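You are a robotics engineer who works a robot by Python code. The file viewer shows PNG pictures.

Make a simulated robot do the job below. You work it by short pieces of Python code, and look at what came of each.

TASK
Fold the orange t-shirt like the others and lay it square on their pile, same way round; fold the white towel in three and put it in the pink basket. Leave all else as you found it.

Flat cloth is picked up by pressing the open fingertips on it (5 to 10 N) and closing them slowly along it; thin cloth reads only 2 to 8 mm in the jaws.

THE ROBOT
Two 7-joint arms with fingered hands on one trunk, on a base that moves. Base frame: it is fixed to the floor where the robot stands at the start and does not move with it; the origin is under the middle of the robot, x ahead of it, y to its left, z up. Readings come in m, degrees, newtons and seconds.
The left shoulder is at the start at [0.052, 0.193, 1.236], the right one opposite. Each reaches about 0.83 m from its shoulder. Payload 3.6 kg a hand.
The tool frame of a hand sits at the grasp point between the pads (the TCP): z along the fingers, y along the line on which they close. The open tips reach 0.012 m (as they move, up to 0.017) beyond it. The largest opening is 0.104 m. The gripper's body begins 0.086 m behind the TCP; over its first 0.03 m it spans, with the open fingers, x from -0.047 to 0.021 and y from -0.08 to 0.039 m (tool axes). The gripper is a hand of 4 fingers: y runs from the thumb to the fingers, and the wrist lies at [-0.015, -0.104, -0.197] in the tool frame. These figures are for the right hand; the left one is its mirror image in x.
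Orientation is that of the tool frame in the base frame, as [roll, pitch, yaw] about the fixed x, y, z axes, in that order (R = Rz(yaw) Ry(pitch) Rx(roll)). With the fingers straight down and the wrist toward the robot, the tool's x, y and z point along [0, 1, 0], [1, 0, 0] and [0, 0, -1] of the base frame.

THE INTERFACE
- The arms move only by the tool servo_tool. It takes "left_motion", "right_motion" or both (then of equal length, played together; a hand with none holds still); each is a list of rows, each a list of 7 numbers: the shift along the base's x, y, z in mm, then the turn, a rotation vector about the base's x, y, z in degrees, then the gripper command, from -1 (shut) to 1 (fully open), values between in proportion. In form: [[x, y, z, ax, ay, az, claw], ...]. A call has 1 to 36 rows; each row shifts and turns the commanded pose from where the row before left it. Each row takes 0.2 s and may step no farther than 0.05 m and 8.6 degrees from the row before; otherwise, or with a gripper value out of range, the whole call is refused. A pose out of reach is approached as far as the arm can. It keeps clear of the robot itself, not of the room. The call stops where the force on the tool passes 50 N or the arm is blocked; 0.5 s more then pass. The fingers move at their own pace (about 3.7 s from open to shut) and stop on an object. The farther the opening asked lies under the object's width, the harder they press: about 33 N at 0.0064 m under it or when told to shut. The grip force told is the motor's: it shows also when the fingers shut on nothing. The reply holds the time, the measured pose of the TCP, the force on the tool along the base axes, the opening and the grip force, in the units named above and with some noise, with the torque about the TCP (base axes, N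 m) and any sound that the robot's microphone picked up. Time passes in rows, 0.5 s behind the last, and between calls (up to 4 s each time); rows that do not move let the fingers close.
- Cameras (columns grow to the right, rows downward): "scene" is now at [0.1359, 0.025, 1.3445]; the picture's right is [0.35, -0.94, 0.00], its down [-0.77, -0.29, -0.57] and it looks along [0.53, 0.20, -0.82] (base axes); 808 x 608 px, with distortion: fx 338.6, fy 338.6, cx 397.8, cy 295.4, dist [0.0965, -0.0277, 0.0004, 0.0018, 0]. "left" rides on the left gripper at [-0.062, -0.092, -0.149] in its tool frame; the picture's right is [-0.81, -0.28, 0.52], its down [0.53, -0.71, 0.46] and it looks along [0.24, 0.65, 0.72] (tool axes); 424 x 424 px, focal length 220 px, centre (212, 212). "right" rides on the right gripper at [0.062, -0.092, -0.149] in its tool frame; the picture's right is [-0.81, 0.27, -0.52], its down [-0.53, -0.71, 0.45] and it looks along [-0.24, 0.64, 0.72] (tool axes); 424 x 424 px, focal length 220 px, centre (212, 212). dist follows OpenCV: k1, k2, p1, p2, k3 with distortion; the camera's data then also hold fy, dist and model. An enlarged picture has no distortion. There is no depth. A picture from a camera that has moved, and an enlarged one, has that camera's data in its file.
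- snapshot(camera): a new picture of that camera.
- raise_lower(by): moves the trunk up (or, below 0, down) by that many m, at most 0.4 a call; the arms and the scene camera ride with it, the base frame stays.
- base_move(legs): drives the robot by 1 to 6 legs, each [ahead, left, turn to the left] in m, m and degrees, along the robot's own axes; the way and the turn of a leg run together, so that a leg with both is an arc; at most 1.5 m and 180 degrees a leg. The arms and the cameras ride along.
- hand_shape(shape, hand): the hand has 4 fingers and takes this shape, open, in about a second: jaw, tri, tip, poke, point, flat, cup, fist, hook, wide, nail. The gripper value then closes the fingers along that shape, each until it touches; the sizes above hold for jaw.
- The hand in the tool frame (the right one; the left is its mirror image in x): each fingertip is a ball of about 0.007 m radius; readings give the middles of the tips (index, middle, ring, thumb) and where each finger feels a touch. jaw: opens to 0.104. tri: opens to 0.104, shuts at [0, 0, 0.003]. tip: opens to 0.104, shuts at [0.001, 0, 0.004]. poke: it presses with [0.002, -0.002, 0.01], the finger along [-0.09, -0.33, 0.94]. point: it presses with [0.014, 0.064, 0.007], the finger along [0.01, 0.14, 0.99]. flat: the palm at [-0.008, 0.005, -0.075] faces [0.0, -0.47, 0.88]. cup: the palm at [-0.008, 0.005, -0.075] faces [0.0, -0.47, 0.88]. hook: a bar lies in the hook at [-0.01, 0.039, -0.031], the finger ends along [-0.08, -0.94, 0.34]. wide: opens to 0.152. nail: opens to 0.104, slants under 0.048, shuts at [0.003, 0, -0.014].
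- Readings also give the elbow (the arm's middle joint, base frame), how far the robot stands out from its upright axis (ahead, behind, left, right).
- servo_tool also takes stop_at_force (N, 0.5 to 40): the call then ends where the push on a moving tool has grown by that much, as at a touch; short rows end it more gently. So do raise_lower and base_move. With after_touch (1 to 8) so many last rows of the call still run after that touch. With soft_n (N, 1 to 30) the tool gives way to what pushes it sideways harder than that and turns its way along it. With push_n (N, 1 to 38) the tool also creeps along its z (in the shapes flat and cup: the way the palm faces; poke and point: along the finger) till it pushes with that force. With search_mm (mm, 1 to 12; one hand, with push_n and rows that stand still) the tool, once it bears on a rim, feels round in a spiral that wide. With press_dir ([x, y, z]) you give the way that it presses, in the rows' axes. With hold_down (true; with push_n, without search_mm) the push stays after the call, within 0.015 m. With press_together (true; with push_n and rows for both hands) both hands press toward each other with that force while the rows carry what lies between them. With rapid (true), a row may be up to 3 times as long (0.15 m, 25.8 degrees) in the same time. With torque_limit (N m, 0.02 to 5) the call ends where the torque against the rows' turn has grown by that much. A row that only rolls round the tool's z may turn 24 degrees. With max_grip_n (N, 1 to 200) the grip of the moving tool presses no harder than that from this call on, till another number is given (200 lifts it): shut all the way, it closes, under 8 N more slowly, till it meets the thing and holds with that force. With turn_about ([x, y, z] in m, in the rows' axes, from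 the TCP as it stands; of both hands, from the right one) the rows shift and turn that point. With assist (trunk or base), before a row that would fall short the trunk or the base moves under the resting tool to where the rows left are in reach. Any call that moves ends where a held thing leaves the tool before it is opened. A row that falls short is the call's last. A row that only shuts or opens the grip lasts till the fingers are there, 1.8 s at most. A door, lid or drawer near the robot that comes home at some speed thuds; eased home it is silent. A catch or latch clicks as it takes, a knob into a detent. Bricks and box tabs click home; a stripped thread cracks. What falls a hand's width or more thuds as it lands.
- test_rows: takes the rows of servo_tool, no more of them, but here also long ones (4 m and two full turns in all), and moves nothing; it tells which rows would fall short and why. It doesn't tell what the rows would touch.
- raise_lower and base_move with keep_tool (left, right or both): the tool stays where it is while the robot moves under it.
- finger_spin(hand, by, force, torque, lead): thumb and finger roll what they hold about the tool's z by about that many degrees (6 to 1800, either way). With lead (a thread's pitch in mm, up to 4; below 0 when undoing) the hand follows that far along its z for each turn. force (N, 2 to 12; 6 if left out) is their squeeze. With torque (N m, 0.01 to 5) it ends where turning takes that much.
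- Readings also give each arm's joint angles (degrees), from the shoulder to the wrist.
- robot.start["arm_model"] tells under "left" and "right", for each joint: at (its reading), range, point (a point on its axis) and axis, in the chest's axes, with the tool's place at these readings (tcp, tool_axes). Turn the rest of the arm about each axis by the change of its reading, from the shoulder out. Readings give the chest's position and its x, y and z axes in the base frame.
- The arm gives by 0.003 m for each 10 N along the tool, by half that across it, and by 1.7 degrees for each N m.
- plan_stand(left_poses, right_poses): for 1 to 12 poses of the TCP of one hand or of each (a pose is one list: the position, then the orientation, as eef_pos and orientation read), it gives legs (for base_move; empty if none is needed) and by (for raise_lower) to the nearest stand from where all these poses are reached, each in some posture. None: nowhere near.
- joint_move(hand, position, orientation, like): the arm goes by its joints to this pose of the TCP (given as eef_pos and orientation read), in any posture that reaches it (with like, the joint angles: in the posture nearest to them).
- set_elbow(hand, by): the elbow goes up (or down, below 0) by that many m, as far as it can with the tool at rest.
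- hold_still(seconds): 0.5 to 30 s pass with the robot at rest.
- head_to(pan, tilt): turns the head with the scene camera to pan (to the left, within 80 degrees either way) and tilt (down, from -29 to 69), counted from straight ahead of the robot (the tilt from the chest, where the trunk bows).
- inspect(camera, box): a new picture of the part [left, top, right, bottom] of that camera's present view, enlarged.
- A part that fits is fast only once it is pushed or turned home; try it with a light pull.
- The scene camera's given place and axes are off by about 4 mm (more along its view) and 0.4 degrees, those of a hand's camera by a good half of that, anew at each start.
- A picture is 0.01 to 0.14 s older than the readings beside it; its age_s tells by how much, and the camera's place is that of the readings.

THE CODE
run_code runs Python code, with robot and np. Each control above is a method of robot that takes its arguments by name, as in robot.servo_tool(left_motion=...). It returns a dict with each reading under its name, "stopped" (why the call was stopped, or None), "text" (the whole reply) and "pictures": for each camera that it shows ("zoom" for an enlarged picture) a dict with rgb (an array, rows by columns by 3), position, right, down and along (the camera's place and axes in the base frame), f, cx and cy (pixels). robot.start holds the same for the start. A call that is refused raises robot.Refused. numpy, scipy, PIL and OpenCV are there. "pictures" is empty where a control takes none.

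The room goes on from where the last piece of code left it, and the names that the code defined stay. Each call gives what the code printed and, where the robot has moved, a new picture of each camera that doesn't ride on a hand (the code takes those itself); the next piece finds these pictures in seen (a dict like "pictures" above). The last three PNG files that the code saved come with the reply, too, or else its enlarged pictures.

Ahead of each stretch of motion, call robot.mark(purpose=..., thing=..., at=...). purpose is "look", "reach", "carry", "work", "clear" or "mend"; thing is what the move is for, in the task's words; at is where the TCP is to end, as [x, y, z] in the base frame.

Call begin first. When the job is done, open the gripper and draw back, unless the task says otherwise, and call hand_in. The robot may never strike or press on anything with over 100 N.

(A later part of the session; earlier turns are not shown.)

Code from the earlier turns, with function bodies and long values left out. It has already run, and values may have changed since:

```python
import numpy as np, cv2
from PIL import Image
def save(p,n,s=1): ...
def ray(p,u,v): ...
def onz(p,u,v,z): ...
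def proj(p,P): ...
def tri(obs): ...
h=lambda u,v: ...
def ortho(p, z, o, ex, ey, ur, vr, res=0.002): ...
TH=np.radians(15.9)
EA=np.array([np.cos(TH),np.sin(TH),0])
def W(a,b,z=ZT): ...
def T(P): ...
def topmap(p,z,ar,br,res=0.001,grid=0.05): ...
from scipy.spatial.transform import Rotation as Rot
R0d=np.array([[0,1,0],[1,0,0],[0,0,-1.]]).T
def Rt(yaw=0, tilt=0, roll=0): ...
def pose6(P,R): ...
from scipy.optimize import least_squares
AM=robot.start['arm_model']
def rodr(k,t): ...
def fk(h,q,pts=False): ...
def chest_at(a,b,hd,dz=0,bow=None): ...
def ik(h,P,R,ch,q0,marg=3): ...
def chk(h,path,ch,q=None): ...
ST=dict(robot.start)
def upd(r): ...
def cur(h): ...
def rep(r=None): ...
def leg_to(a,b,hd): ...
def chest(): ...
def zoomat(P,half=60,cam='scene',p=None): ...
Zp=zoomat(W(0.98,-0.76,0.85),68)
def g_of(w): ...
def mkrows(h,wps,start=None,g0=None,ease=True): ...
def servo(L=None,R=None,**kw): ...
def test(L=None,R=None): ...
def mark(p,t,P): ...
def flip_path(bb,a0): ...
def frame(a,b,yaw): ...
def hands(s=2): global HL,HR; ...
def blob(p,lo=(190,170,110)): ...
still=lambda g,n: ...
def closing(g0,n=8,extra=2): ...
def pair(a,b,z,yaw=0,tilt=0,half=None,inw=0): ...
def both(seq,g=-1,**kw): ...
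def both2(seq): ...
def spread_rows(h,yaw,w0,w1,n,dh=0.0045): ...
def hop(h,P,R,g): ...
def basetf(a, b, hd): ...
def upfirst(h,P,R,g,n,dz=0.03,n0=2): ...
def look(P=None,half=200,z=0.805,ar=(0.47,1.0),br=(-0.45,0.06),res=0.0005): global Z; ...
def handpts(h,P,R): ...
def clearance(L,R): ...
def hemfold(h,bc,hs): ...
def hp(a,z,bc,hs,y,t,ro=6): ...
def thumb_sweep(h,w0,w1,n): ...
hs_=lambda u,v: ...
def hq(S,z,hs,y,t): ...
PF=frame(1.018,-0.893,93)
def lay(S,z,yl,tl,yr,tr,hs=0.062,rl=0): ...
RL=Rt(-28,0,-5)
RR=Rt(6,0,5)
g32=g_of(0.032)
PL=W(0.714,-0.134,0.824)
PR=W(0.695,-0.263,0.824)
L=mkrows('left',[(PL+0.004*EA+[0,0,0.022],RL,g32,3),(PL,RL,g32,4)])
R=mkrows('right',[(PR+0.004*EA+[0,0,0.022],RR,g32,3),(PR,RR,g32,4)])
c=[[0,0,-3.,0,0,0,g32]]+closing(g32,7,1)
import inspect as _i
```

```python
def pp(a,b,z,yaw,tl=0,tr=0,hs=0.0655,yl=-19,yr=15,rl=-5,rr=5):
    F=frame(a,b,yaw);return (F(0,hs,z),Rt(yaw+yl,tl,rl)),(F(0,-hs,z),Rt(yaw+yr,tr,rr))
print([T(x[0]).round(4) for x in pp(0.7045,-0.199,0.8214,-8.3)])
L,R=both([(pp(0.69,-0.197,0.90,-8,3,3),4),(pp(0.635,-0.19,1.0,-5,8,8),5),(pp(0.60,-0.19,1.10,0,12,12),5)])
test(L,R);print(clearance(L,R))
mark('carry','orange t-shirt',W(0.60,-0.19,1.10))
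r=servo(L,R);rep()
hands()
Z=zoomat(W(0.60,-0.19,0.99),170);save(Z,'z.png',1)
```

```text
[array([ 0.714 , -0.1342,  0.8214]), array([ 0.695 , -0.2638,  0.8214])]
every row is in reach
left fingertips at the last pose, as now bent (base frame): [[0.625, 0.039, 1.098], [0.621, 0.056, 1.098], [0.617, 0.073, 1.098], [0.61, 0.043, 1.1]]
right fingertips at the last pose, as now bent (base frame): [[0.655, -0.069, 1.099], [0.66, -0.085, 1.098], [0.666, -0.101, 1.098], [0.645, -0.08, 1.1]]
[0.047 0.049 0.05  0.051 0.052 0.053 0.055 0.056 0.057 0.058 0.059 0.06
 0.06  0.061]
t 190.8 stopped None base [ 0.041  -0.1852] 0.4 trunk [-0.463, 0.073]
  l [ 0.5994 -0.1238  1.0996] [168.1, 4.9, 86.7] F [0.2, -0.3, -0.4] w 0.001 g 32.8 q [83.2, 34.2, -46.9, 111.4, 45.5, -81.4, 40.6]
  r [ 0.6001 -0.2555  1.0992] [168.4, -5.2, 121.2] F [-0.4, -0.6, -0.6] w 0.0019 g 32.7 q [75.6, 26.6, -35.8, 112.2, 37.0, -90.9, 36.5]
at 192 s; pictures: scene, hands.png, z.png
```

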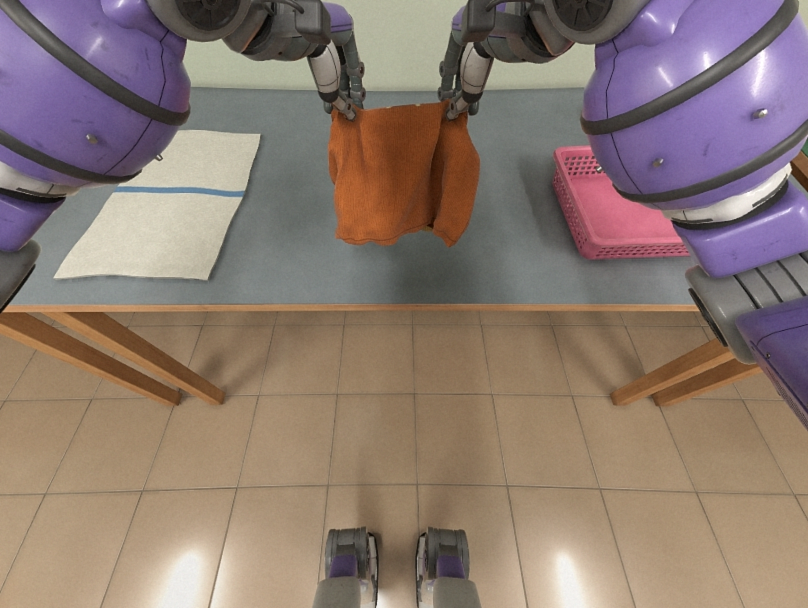

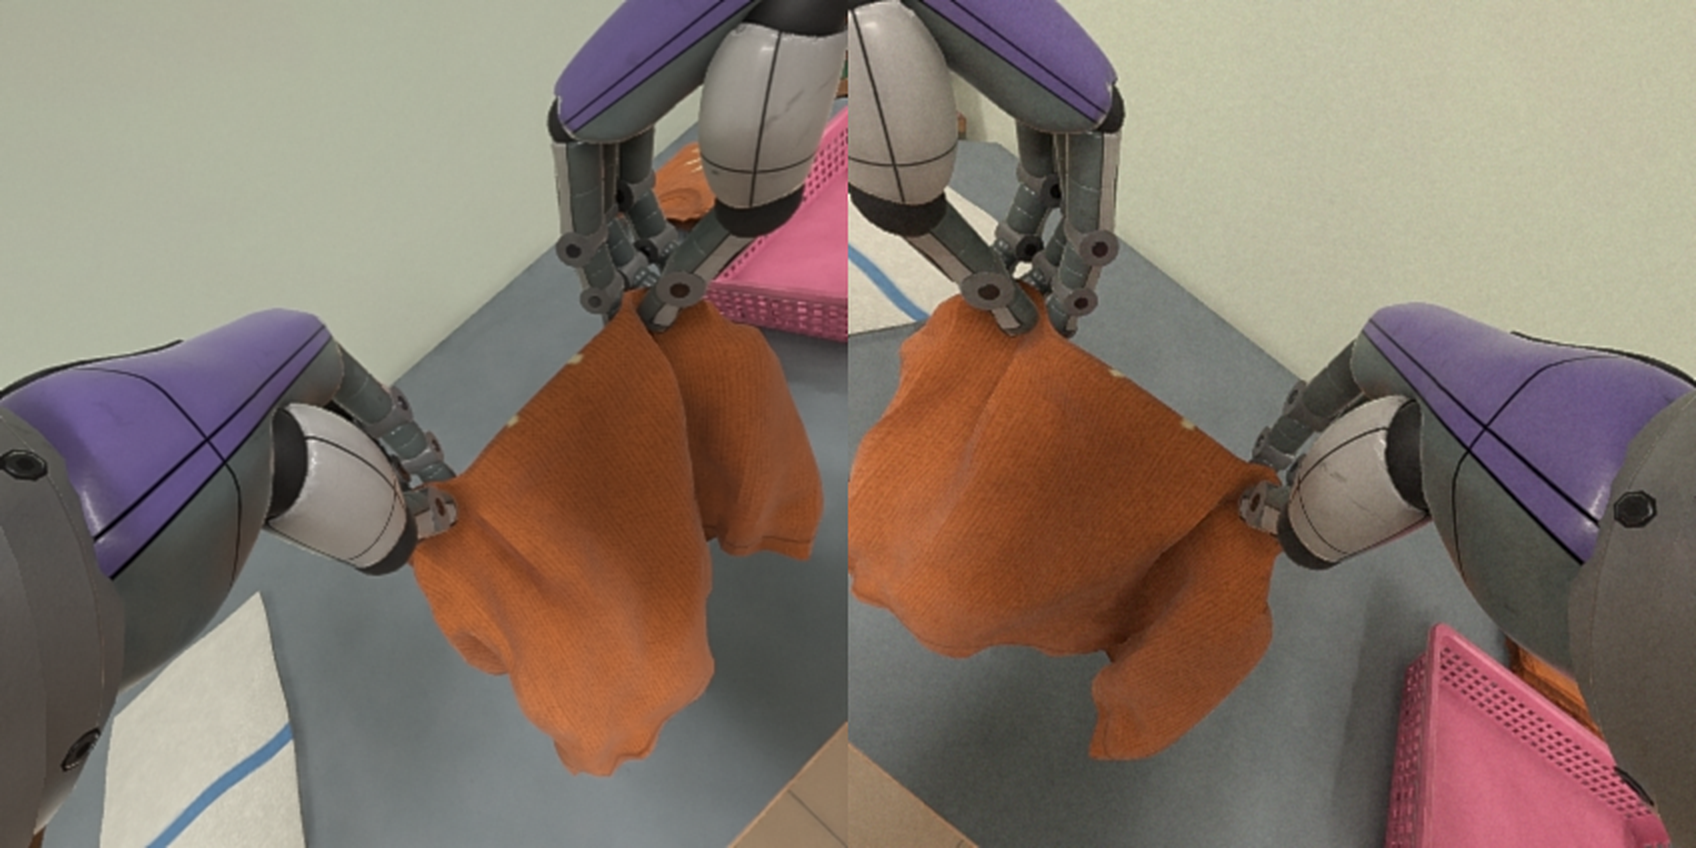

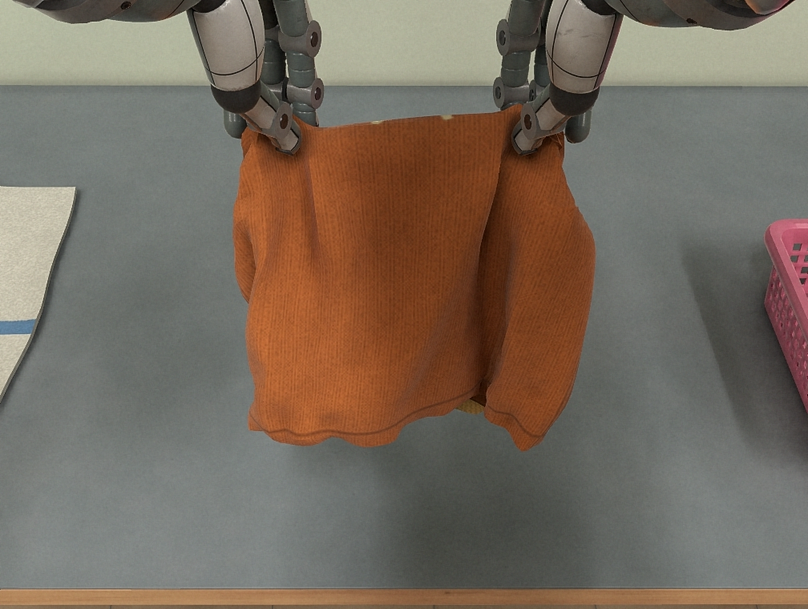

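```python
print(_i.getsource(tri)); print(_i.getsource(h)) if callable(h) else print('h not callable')
for nm,obs in [('right corner',[(Z,(527,450)),(HL,h(808,557)),(HR,h(1092,757))]),('left corner',[(Z,(249,429)),(HR,h(855,595))]),('print dot1',[(Z,(377,123)),(HL,h(512,422)),(HR,h(1115,373))]),('dot2',[(Z,(447,118)),(HL,h(575,358)),(HR,h(1187,424))])]:
    try: print(nm,tri(*obs))
    except Exception as e: print(nm,e)
zl=robot.inspect(camera='left',box=[180,150,424,400])['pictures']['zoom'];zr=robot.inspect(camera='right',box=[0,150,244,400])['pictures']['zoom']
Image.fromarray(np.hstack([zl['rgb'],zr['rgb']])).resize((1700,int(1700*zl['rgb'].shape[0]/(zl['rgb'].shape[1]+zr['rgb'].shape[1]))),Image.LANCZOS).save('hz.png')
```

```text
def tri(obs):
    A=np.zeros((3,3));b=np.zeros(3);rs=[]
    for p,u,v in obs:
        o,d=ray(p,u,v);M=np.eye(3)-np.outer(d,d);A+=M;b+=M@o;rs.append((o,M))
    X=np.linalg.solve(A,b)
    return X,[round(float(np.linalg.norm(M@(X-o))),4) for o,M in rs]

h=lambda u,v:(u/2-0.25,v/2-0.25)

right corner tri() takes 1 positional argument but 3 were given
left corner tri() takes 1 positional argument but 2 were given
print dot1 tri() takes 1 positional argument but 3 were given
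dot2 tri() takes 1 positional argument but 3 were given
at 192 s; pictures: hz.png
```

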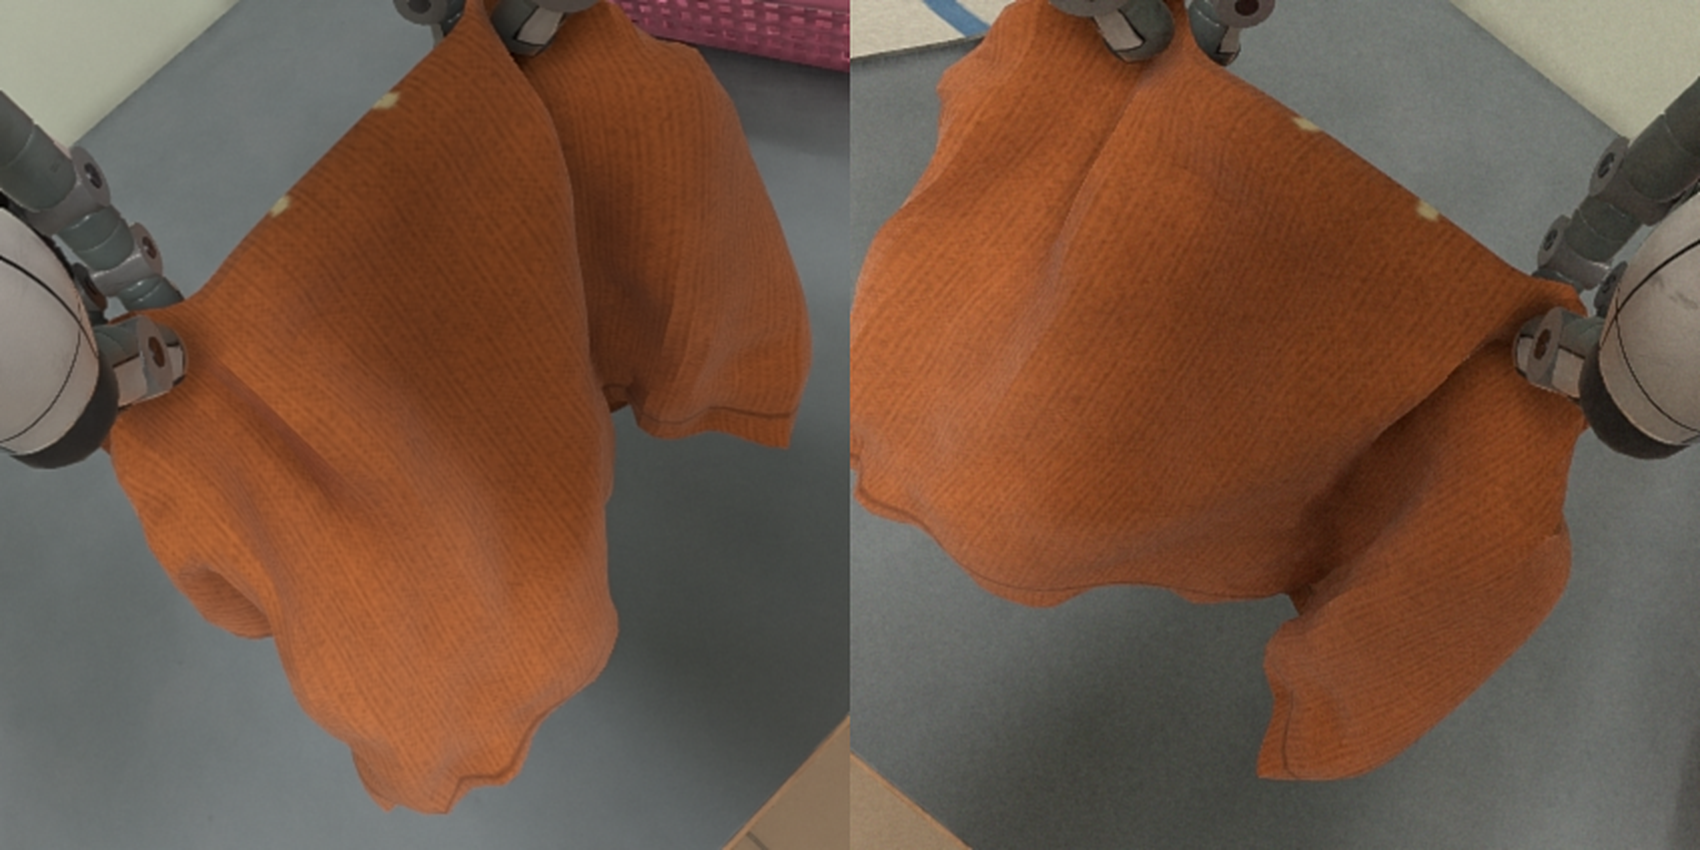

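```python
hr=lambda u,v:h(u-848,v)
for nm,obs in [('right corner',[(Z,527,450),(HL,*h(808,557)),(HR,*hr(1092,757))]),('left corner',[(Z,249,429),(HR,*hr(855,595)),(HL,*h(577,772))]),('print dot1',[(Z,377,123),(HL,*h(512,422)),(HR,*hr(1115,373))]),('dot2',[(Z,447,118),(HL,*h(575,358)),(HR,*hr(1187,424))]),('notch',[(Z,483,395),(HL,*h(715,527)),(HR,*hr(1110,650))]),('rbulge',[(Z,594,245),(HR,*hr(1268,615))])]:
    X,e=tri(obs);print(nm,T(X).round(3),e)
```

```text
right corner [ 0.546 -0.273  0.907] [0.0012, 0.0028, 0.0024]
left corner [ 0.543 -0.095  0.92 ] [0.0111, 0.0203, 0.0095]
print dot1 [ 0.6   -0.173  1.105] [0.0028, 0.0018, 0.0018]
dot2 [ 0.599 -0.21   1.108] [0.0029, 0.0025, 0.0016]
notch [ 0.586 -0.245  0.925] [0.0052, 0.0069, 0.0046]
rbulge [ 0.616 -0.302  1.017] [0.0041, 0.0041]
at 192 s; pictures: none, as the robot has not moved
```

```python
def segd(p1,q1,p2,q2):
    t=np.linspace(0,1,8)[:,None];A=p1+(q1-p1)*t;B=p2+(q2-p2)*t
    return np.linalg.norm(A[:,None]-B[None],axis=2).min()
def armpts(hn,q,ch):
    P,R,PP=fk(hn,q,True);c,C=ch;P=c+C@P;R=C@R;e=c+C@PP[3];w=c+C@PP[5]
    a,ra=handpts(hn,P,R);t=np.linspace(0.15,1,5)[:,None]
    return P,R,np.vstack([a,w+(e-w)*t]),np.concatenate([ra,np.linspace(.05,.06,5)])
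fd0=cur('left')[0]-cur('right')[0];fd0/=np.linalg.norm(fd0)
fT={k:cur(k)[1].T@fd0 for k in('left','right')}
fd1=PF(0,1,0)-PF(0,0,0)
def opt(S,z,ch,q0,hs=0.0655,cl=0.025):
    rg=np.array(AM['left']['range']+AM['right']['range']);lo=rg[:,0]+4;hi=rg[:,1]-4;lo[3]=lo[10]=10
    q0=np.clip(q0,lo+1e-3,hi-1e-3)
    def f(q,full=False):
        Pl,Rl,A,ra=armpts('left',q[:7],ch);Pr,Rr,B,rb=armpts('right',q[7:],ch)
        d=(np.linalg.norm(A[:,None]-B[None],axis=2)-ra[:,None]-rb[None])
        low=np.concatenate([A[1:,2]-ra[1:],B[1:,2]-rb[1:]])
        if full: return Pl,Rl,Pr,Rr,d.min(),low.min()
        return np.concatenate([(Pl-PF(S,hs,z))*1000,(Pr-PF(S,-hs,z))*1000,(Rl@fT['left']-fd1)*12,(Rr@fT['right']-fd1)*12,np.minimum(d-cl,0).ravel()*600,np.minimum(low-0.86,0)*600,(q-q0)*0.01])
    s=least_squares(f,q0,bounds=(lo,hi),max_nfev=50)
    Pl,Rl,Pr,Rr,d,low=f(s.x,True)
    tw=[np.degrees(np.arccos(R_@fT[k]@fd1)) for k,R_ in(('left',Rl),('right',Rr))]
    return s.x,Rl,Rr,np.round(tw),round(d,3),round(1000*np.linalg.norm(Pl-PF(S,hs,z))),round(1000*np.linalg.norm(Pr-PF(S,-hs,z)))
def unRt(R):
    M=Rot.from_euler('z',-np.degrees(TH),degrees=True).as_matrix()@R@R0d.T
    y,r,t=Rot.from_matrix(M).as_euler('ZXY',degrees=True);return np.round([y,-t,r])
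q00=np.array(ST['left_joint angles']+ST['right_joint angles'])
import time;t0=time.time()
for bb,hd in[(-0.83,0),(-0.83,10),(-0.92,0),(-1.0,0)]:
    print(bb,hd);q=q00
    for S,z,dz in[(0.23,1.055,0),(0.12,1.02,-0.04),(0.01,0.875,-0.1)]:
        q,Rl,Rr,tw,d,el,er=opt(S,z,chest_at(0.385,bb,hd,dz),q)
        print('  ',S,'L',unRt(Rl),'R',unRt(Rr),'tw',tw,'cl',d,'err',el,er,q.round(0))
print(time.time()-t0)
```

```text
-0.83 0
code78:22: RuntimeWarning: invalid value encountered in arccos
  tw=[np.degrees(np.arccos(R_@fT[k]@fd1)) for k,R_ in(('left',Rl),('right',Rr))]
   0.23 L [ 86. -43. -19.] R [ 77.  34. -18.] tw [nan 36.] cl 0.069 err 0 0 [  72.   33.  -27.  101.   51. -110.  120.  101.  -10.  -70.   14.  136.
  -48.  -99.]
   0.12 L [ 92. -60. -20.] R [ 85.  24. -18.] tw [nan 31.] cl 0.075 err 0 0 [ 70.  24. -28. 101.  55. -99. 130. 106.  -3. -70.  11. 129. -64. -98.]
   0.01 L [ 82. -32. -17.] R [ 92.  -0. -20.] tw [ 1. 31.] cl 0.025 err 0 0 [  84.    6.  -59.   80.   40. -103.  138.  103.    3.  -75.   13.  111.
  -66.  -99.]
-0.83 10
   0.23 L [ 88. -50. -20.] R [ 86.  34. -14.] tw [nan 26.] cl 0.077 err 0 0 [ 81.  28. -41.  92.  60. -98. 120. 105.   1. -96.  12. -13.  59.  78.]
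   0.12 L [ 94. -68. -20.] R [ 92.  22. -12.] tw [nan 22.] cl 0.079 err 0 0 [  78.   20.  -43.   91.   64.  -85.  129.  109.    9. -101.   11.  -19.
   73.   81.]
   0.01 L [ 82. -32. -17.] R [ 97.  -0. -12.] tw [ 1. 22.] cl 0.025 err 0 0 [  92.   -5.  -71.   69.   47.  -94.  138.  107.   14. -108.   14.  -34.
   72.   80.]
-0.92 0
   0.23 L [ 87. -47. -19.] R [ 63.  44. -21.] tw [nan 48.] cl 0.052 err 0 1 [ 70.  48. -26.  96.  66. -99. 111. 100. -19. -91.  16.  -5.  24.  65.]
   0.12 L [ 94. -67. -20.] R [ 77.  34. -19.] tw [nan 36.] cl 0.069 err 0 0 [ 67.  41. -27.  99.  72. -87. 123. 105. -10. -98.  11. -12.  50.  76.]
   0.01 L [ 82. -31. -17.] R [ 87.  10. -22.] tw [nan 34.] cl 0.058 err 0 0 [  80.   19.  -55.   91.   42. -104.  135.  104.   -4. -108.   11.  -26.
   55.   78.]
-1.0 0
   0.23 L [ 78. -22. -22.] R [ 62.  44. -52.] tw [ 7. 66.] cl 0.025 err 0 38 [  67.   49.  -21.  101.   43. -105.   99.   95.  -19.  -83.   33.    8.
    3.   10.]
   0.12 L [ 86. -42. -19.] R [ 67.  41. -21.] tw [nan 45.] cl 0.057 err 0 1 [  71.   37.  -21.   97.   52. -110.  111.  102.  -18.  -97.   11.   -4.
   33.   69.]
   0.01 L [ 82. -31. -17.] R [ 80.  20. -24.] tw [nan 39.] cl 0.065 err 0 1 [  72.   26.  -42.   96.   39. -106.  124.  101.  -10. -107.   11.  -17.
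   44.   75.]
4.505422115325928
at 192 s; pictures: none, as the robot has not moved
```

```python
def opt(S,z,ch,q0,hs=0.0655,cl=0.035,tp=10,wt=4):
    rg=np.array(AM['left']['range']+AM['right']['range']);lo=rg[:,0]+5;hi=rg[:,1]-5;lo[3]=lo[10]=20
    q0=np.clip(q0,lo+1e-3,hi-1e-3)
    zp=Rt(93,tp)[:,2]
    def f(q,full=False):
        Pl,Rl,A,ra=armpts('left',q[:7],ch);Pr,Rr,B,rb=armpts('right',q[7:],ch)
        d=(np.linalg.norm(A[:,None]-B[None],axis=2)-ra[:,None]-rb[None])
        low=np.concatenate([A[1:,2]-ra[1:],B[1:,2]-rb[1:]])
        if full: return Pl,Rl,Pr,Rr,d.min(),low.min()
        return np.concatenate([(Pl-PF(S,hs,z))*3000,(Pr-PF(S,-hs,z))*3000,(Rl@fT['left']-fd1)*12,(Rr@fT['right']-fd1)*12,(Rl[:,2]-zp)*wt*2,(Rr[:,2]-zp)*wt*2,np.minimum(d-cl,0).ravel()*600,np.minimum(low-0.86,0)*600,(q-q0)*0.005])
    s=least_squares(f,q0,bounds=(lo,hi),max_nfev=80)
    Pl,Rl,Pr,Rr,d,low=f(s.x,True)
    tw=[np.degrees(np.arccos(min(1,R_@fT[k]@fd1))) for k,R_ in(('left',Rl),('right',Rr))]
    return s.x,Rl,Rr,np.round(tw),round(d,3),round(1000*np.linalg.norm(Pl-PF(S,hs,z))),round(1000*np.linalg.norm(Pr-PF(S,-hs,z)))
np.set_printoptions(linewidth=220,suppress=True)
for aa,bb,hd in[(0.385,-0.83,0),(0.385,-0.76,10),(0.385,-0.76,0),(0.40,-0.76,5)]:
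    print(aa,bb,hd);q=q00
    for S,z,dz in[(0.23,1.055,-0.08),(0.12,1.02,-0.08),(0.01,0.875,-0.08)]:
        q,Rl,Rr,tw,d,el,er=opt(S,z,chest_at(aa,bb,hd,dz),q)
        print('  ',S,'L',unRt(Rl),'R',unRt(Rr),'tw',tw,'cl',d,'err',el,er,q.round(0))
def pose(P,R): return [*map(float,P),*map(float,Rot.from_matrix(R).as_euler('xyz',degrees=True))]
LP=[pose(PF(S,.0655,z),Rt(70,-20,-15)) for S,z in[(0.23,1.055),(0.01,0.875)]];RP=[pose(PF(S,-.0655,z),Rt(90,15,-15)) for S,z in[(0.23,1.055),(0.01,0.875)]]
r=robot.plan_stand(left_poses=LP,right_poses=RP);print(r['text'])
```

```text
0.385 -0.83 0
   0.23 L [ 69.  -9. -15.] R [ 74.  33. -15.] tw [ 8. 37.] cl 0.063 err 0 0 [ 116.   37.  -78.  100.   64. -110.  127.  111.   -3.  -86.   29.  -35.   41.  100.]
   0.12 L [75. -4. -9.] R [ 81.  28. -14.] tw [ 1. 31.] cl 0.035 err 0 0 [ 123.   13.  -95.   81.   74. -110.  141.  109.    3.  -84.   20.  -34.   61.   89.]
   0.01 L [ 76. -21. -11.] R [ 81.  16. -18.] tw [ 6. 35.] cl 0.035 err 0 0 [107.   3. -96.  69.  70. -89. 145.  97.  10. -78.  21. -49.  58.  79.]
0.385 -0.76 10
   0.23 L [76. -1. -7.] R [ 89.  26. -10.] tw [ 2. 23.] cl 0.035 err 0 0 [ 127.    3.  -96.   71.   75. -110.  130.  105.    7.  -37.   23.   97.  -76.  -80.]
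   0.12 L [75. -9. -9.] R [ 90.  24. -10.] tw [ 3. 22.] cl 0.035 err 0 0 [ 123.  -12.  -93.   57.   76. -104.  132.  105.   20.  -56.   23.  118.  -80.  -88.]
   0.01 L [ 76. -28. -17.] R [ 90.  10. -14.] tw [ 5. 27.] cl 0.035 err 0 0 [ 102.  -18.  -90.   51.   63.  -81.  139.  100.   29.  -86.   24.  136.  -70. -104.]
0.385 -0.76 0
   0.23 L [ 71.  -9. -14.] R [ 77.  33. -14.] tw [ 7. 35.] cl 0.067 err 0 0 [ 121.   26.  -84.   94.   69. -110.  135.  116.    7. -102.   38.  -13.   44.   90.]
   0.12 L [ 75. -10.  -7.] R [ 83.  25. -14.] tw [ 5. 30.] cl 0.035 err 0 0 [ 120.    3.  -90.   69.   75. -110.  138.  111.    9.  -91.   20.  -28.   67.   86.]
   0.01 L [ 77. -27. -10.] R [ 82.  13. -19.] tw [ 7. 35.] cl 0.035 err 0 0 [104.  -7. -92.  55.  70. -86. 141.  98.  17. -78.  23. -50.  61.  76.]
0.4 -0.76 5
   0.23 L [ 70.  -5. -12.] R [ 73.  48. -13.] tw [ 6. 36.] cl 0.071 err 0 0 [ 125.   17.  -90.   91.   72. -110.  136.  112.   25. -102.   60.   12.   33.   67.]
   0.12 L [74. -9. -9.] R [ 90.  24. -10.] tw [ 4. 22.] cl 0.035 err 0 0 [ 121.   -3.  -90.   69.   74. -110.  139.  108.   15.  -72.   23.  -48.   77.   90.]
   0.01 L [ 76. -26. -13.] R [ 88.  13. -14.] tw [ 6. 28.] cl 0.034 err 0 0 [105. -12. -95.  56.  70. -85. 144.  98.  25. -81.  27. -46.  68.  77.]
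legs: [[0.45, -0.525, 0.0]]
by: 0.0
at 192 s; pictures: scene
```

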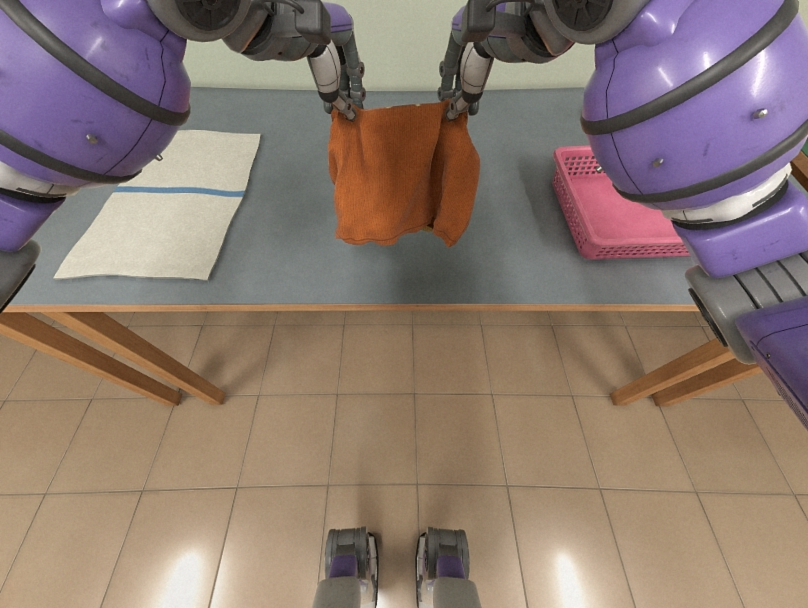

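```python
BS=(0.385,-0.77,8);DZ=0.08
q=q00
for S,z in[(0.24,1.07),(0.17,1.045),(0.10,1.0),(0.04,0.93),(0.01,0.875)]:
    q,Rl,Rr,tw,d,el,er=opt(S,z,chest_at(*BS,-DZ),q)
    print('  ',S,'L',unRt(Rl),'R',unRt(Rr),'tw',tw,'cl',d,'err',el,er,q.round(0))
def lay2(S,z,l,r,hs=0.0655,t0=0): return (PF(S,t0+hs,z),Rt(*l)),(PF(S,t0-hs,z),Rt(*r))
tf=basetf(*BS)
def pre(p,dz=DZ): return tuple(tf(P+np.array([0,0,dz]),R_) for P,R_ in p)
LAY=[(0.24,1.07,(70,-10,-12),(85,28,-11)),(0.17,1.045,(72,-12,-12),(86,27,-11)),(0.10,1.0,(74,-16,-13),(87,24,-12)),(0.04,0.93,(75,-22,-14),(88,18,-13)),(0.01,0.875,(76,-28,-15),(88,12,-15))]
p0=pre(lay2(*LAY[0]));print([ (T(P).round(3),unRt(R_)) for P,R_ in p0])
c1=(T(p0[0][0])+T(p0[1][0]))/2
def turnseq(n=4,rows=4):
    c0=(T(cur('left')[0])+T(cur('right')[0]))/2;seq=[]
    a0=[unRt(cur(k)[1]) for k in('left','right')];a1=[unRt(x[1]) for x in p0];y1=93-BS[2]+0.4
    for i in range(1,n+1):
        u=i/n;c=c0+(c1-c0)*u;F=frame(c[0],c[1],y1*u)
        seq.append((((F(0,.0655,c[2]),Rt(*(a0[0]+(a1[0]-a0[0])*u))),(F(0,-.0655,c[2]),Rt(*(a0[1]+(a1[1]-a0[1])*u)))),rows))
    seq[-1]=(p0,rows)
    return seq
sq=turnseq()
L,R=both(sq+[(pre(lay2(*w)),3) for w in LAY[1:]])
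test(L,R);print(clearance(L,R))
```

```text
0.24 L [ 69.  -8. -15.] R [ 77.  26. -13.] tw [ 8. 35.] cl 0.051 err 0 0 [ 119.   18.  -80.   88.   64. -110.  128.  101.   13.  -50.   49.   94.  -58.  -55.]
   0.17 L [76. -4. -7.] R [ 89.  26. -10.] tw [ 3. 23.] cl 0.035 err 0 0 [ 125.   -2.  -93.   67.   75. -110.  132.  107.   10.  -51.   20.  113.  -76.  -85.]
   0.1 L [ 74. -11.  -9.] R [ 89.  23. -11.] tw [ 4. 24.] cl 0.035 err 0 0 [ 120.  -10.  -93.   59.   74. -103.  134.  104.   19.  -59.   24.  119.  -77.  -90.]
   0.04 L [ 75. -20. -11.] R [ 87.  18. -13.] tw [ 5. 27.] cl 0.035 err 0 0 [112. -16. -94.  52.  73. -92. 136. 100.  25. -69.  26. 126. -73. -97.]
   0.01 L [ 76. -26. -12.] R [ 87.  13. -15.] tw [ 6. 29.] cl 0.034 err 0 0 [ 104.  -18.  -93.   47.   69.  -84.  136.   97.   27.  -79.   26.  133.  -67. -103.]
[(array([ 0.606, -0.146,  1.15 ]), array([ 62., -10., -12.])), (array([ 0.737, -0.157,  1.15 ]), array([ 77.,  28., -11.]))]
every row is in reach
left fingertips at the last pose, as now bent (base frame): [[0.679, -0.192, 0.947], [0.66, -0.195, 0.945], [0.642, -0.195, 0.946], [0.672, -0.202, 0.956]]
right fingertips at the last pose, as now bent (base frame): [[0.789, -0.161, 0.951], [0.807, -0.167, 0.956], [0.822, -0.169, 0.963], [0.794, -0.176, 0.954]]
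[0.06  0.056 0.053 0.049 0.048 0.048 0.048 0.049 0.052 0.055 0.058 0.061 0.065 0.068 0.069 0.072 0.072 0.072 0.073 0.073 0.073 0.073 0.072 0.072 0.071 0.069 0.067 0.066]
at 192 s; pictures: scene
```

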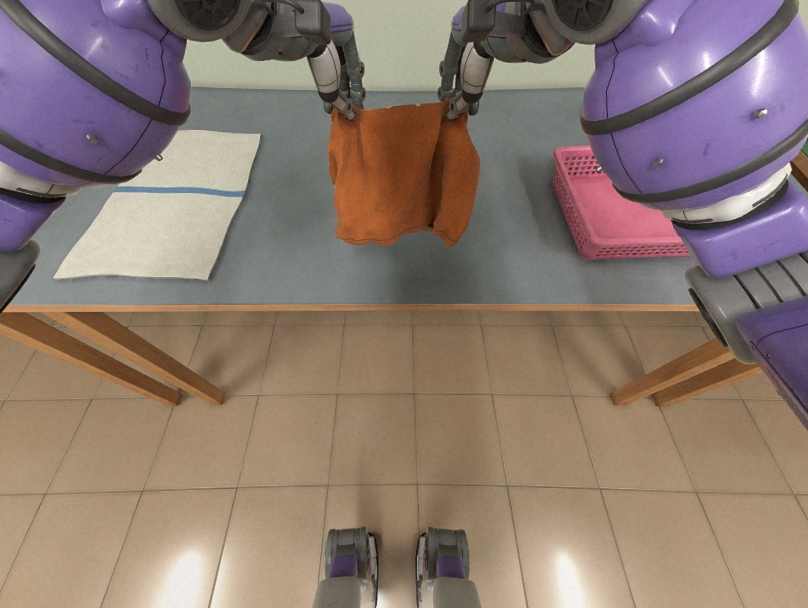

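```python
L,R=both(sq)
mark('carry','orange t-shirt',p0[1][0])
r=servo(L,R);rep()
hands()
Z=zoomat(W(0.67,-0.15,1.04),170);save(Z,'z.png',1)
```

```text
t 195.5 stopped None base [ 0.041  -0.1853] 0.4 trunk [-0.463, 0.073]
  l [ 0.6062 -0.1469  1.1504] [-170.2, 11.9, 168.5] F [0.7, 0.2, -0.1] w 0.0011 g 32.5 q [115.6, 15.9, -73.4, 84.4, 61.5, -115.4, 123.2]
  r [ 0.736  -0.1563  1.1501] [152.0, 10.8, -176.7] F [-1.2, -2.9, -0.9] w 0.0016 g 33.1 q [103.9, 2.3, -29.3, 27.6, 87.3, -71.9, -73.6]
at 197 s; pictures: scene, hands.png, z.png
```

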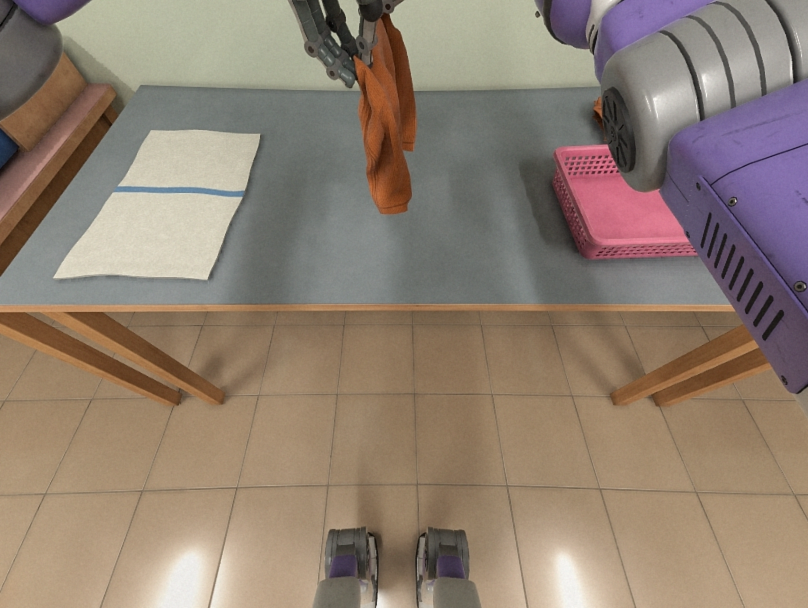

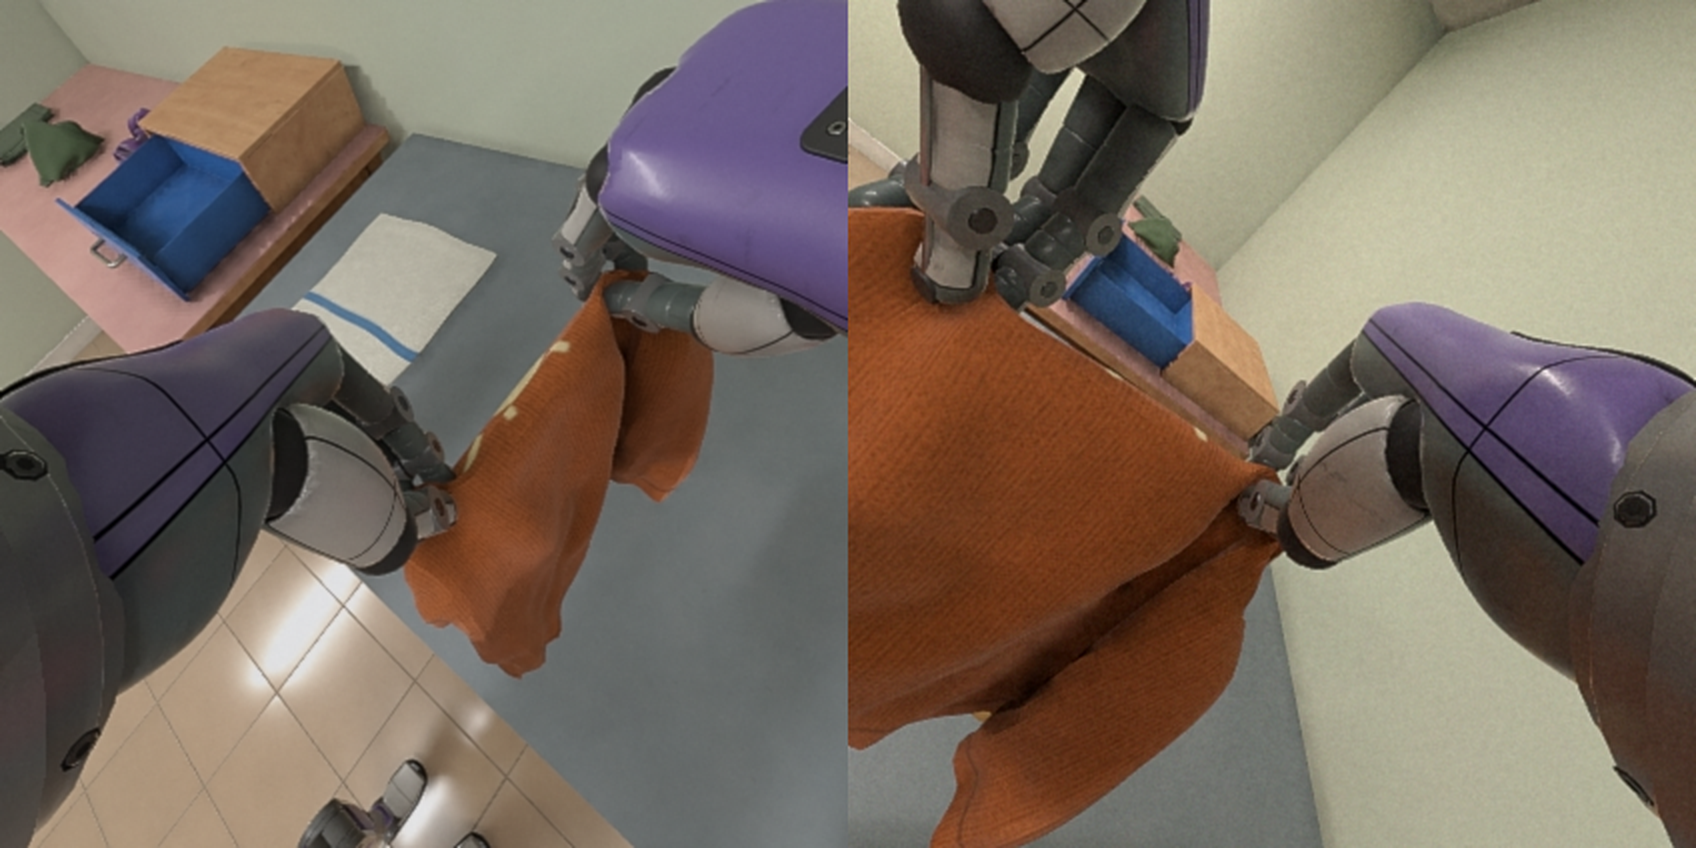

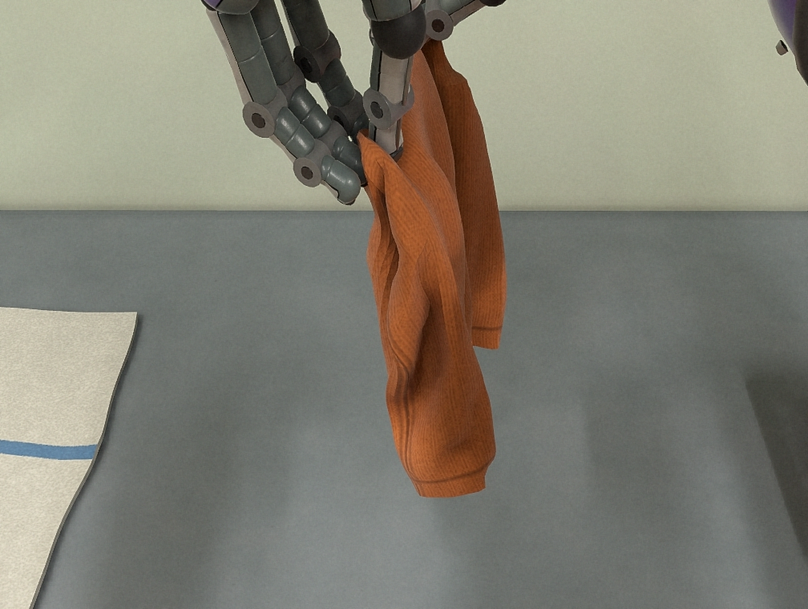

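```python
z1=robot.inspect(camera='scene',box=[310,50,470,230])['pictures']['zoom']
zl=robot.inspect(camera='left',box=[180,120,380,360])['pictures']['zoom'];zr=robot.inspect(camera='right',box=[0,180,244,424])['pictures']['zoom']
def side(ps,H=900,name='s.png',gain=1.0):
    ims=[np.array(Image.fromarray(p['rgb']).resize((int(p['rgb'].shape[1]*H/p['rgb'].shape[0]),H),Image.LANCZOS)) for p in ps]
    Image.fromarray(np.clip(np.hstack(ims)*gain,0,255).astype(np.uint8)).save(name)
side([z1,zl],name='s1.png',gain=1.3);side([zr],name='s2.png',gain=1.4);side([Zp],700,name='s3.png')
```

```text
at 197 s; pictures: s2.png, s3.png
```

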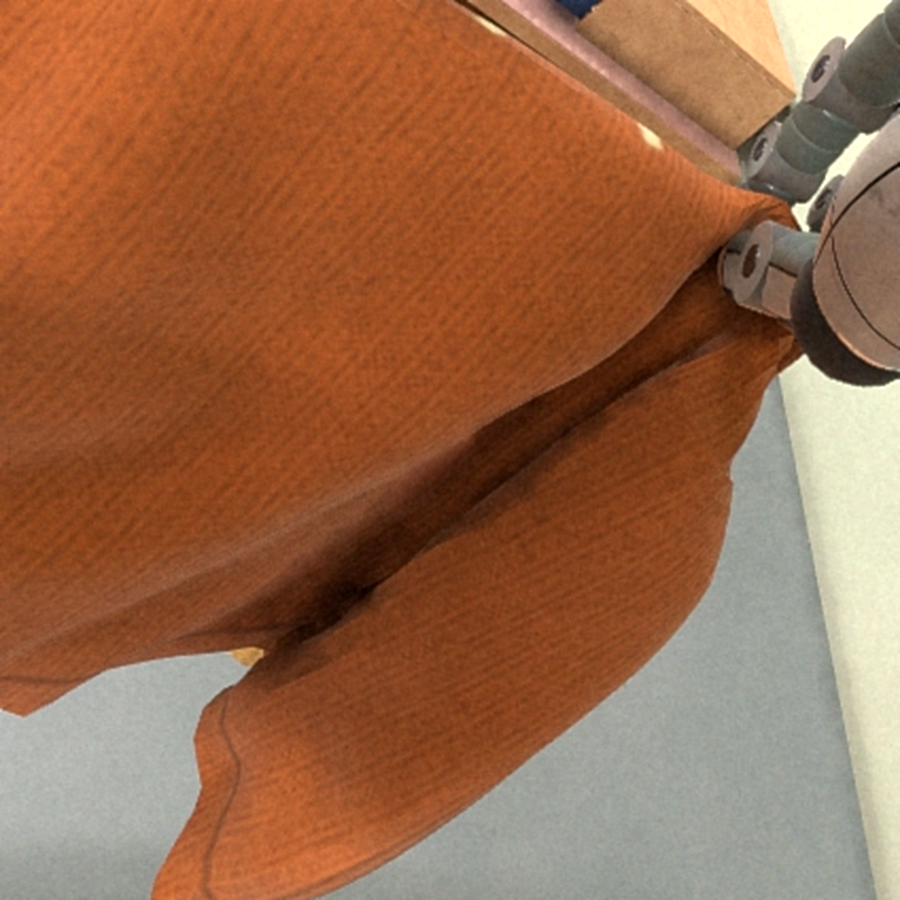

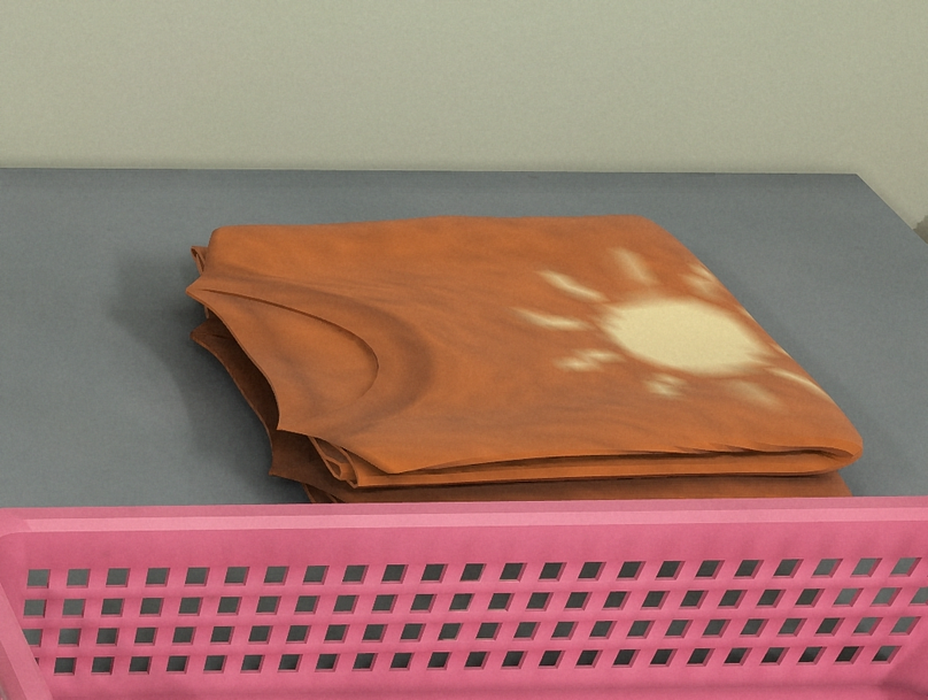

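```python
side([z1,zl],name='s4.png',gain=1.3)
```

```text
at 197 s; pictures: none, as the robot has not moved
```

```python
print(z1['rgb'].shape,zl['rgb'].shape)
side([z1],900,name='s5.png',gain=1.3);side([zl],900,name='s6.png',gain=1.4)
```

```text
(609, 808, 3) (424, 424, 3)
at 197 s; pictures: s5.png, s6.png
```

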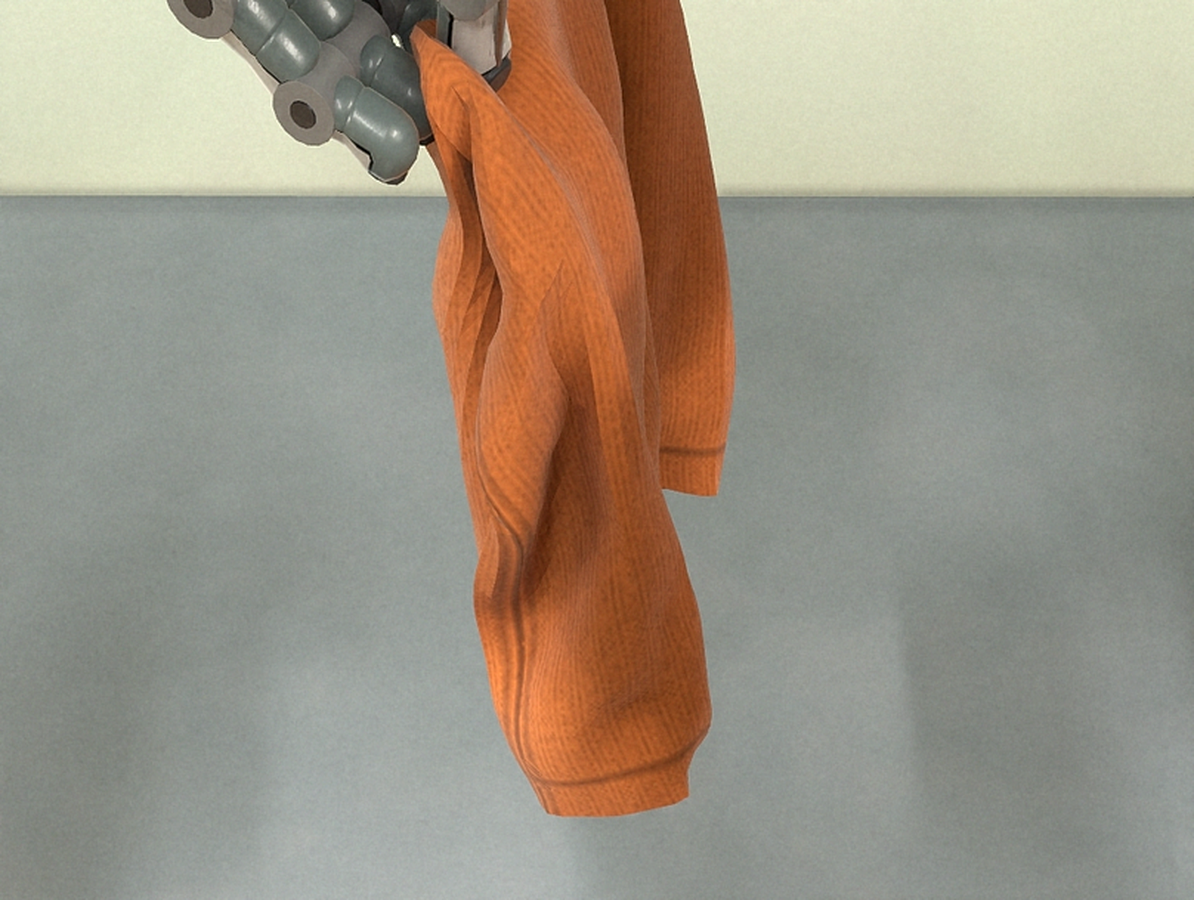

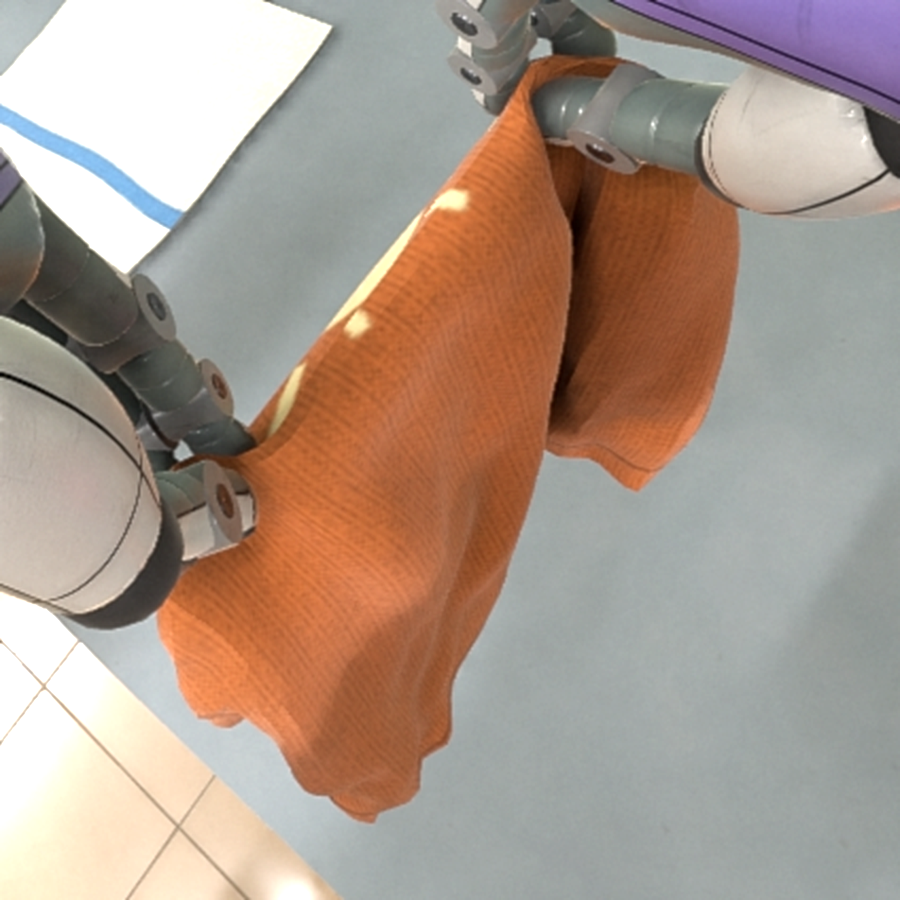

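```python
LAY=[(0.29,1.03,(70,-14,-12),(83,28,-11)),(0.20,1.02,(72,-14,-12),(86,27,-11)),(0.15,1.0,(73,-15,-12),(87,26,-11)),(0.10,0.97,(74,-18,-13),(87,23,-12)),(0.05,0.92,(75,-22,-14),(88,18,-13)),(0.01,0.872,(76,-27,-15),(88,13,-15))]
for BS in[(0.385,-0.77,8),(0.385,-0.75,8),(0.375,-0.76,8),(0.385,-0.76,5)]:
    tf=basetf(*BS)
    L,R=both([(pre(lay2(*w)),4) for w in LAY]);print(BS);print(robot.test_rows(left_motion=L,right_motion=R)['text'].split('left fingertips')[0])
```

```text
(0.385, -0.77, 8)
every row is in reach

(0.385, -0.75, 8)
every row is in reach

(0.375, -0.76, 8)
right hand would fall short: row 3, 19 (row 3: the arm is stretched; short by 0.013 m and 0.0 degrees; the last pose is in reach with the trunk moved by -0.05 m; with assist the robot looks for a place from which the rows are in reach)

(0.385, -0.76, 5)
right hand would fall short: row 3, 18, 20 (row 3: the arm is stretched; short by 0.009 m and 0.0 degrees; the last pose is in reach with the trunk moved by -0.05 m; with assist the robot looks for a place from which the rows are in reach)
at 197 s; pictures: scene
```

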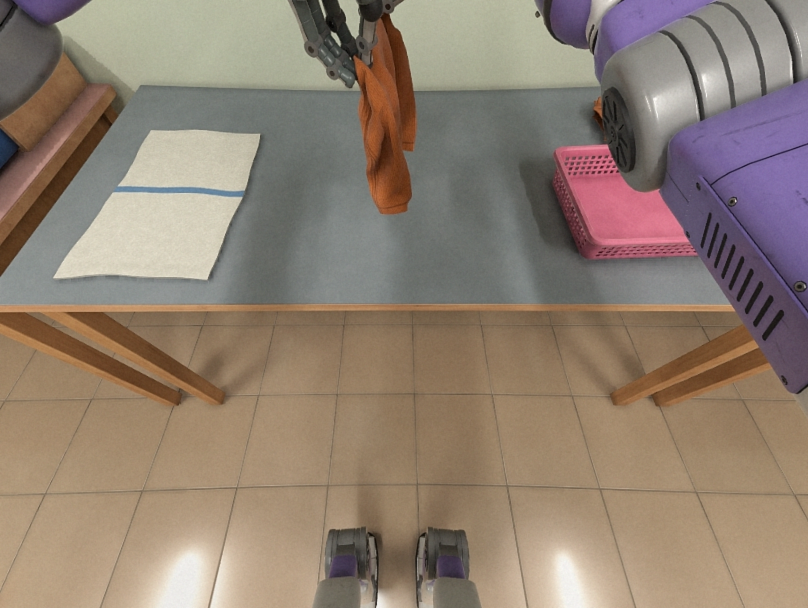

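```python
BS=(0.39,-0.75,9)
mark('carry','orange t-shirt',PF(0.27,-0.0655,1.15))
r=upd(robot.base_move(legs=[leg_to(*BS)]));rep()
r=upd(robot.head_to(pan=-11,tilt=38))
Z=zoomat(W(1.01,-0.76,0.88),130);save(Z,'z.png',1)
hands()
```

```text
t 203.0 stopped None base [ 0.3868 -0.7445] 9.1 trunk [-0.463, 0.073]
  l [ 0.9388 -0.6192  1.1504] [-170.2, 11.9, 177.4] F [0.6, 0.2, -0.1] w 0.0011 g 33.6 q [115.5, 15.9, -73.4, 84.5, 61.5, -115.4, 123.1]
  r [ 1.0688 -0.6087  1.1503] [152.1, 10.9, -167.8] F [-0.8, -3.1, -0.1] w 0.0016 g 33.2 q [103.9, 2.3, -29.3, 27.7, 87.2, -71.8, -73.5]
at 205 s; pictures: scene, z.png, hands.png
```

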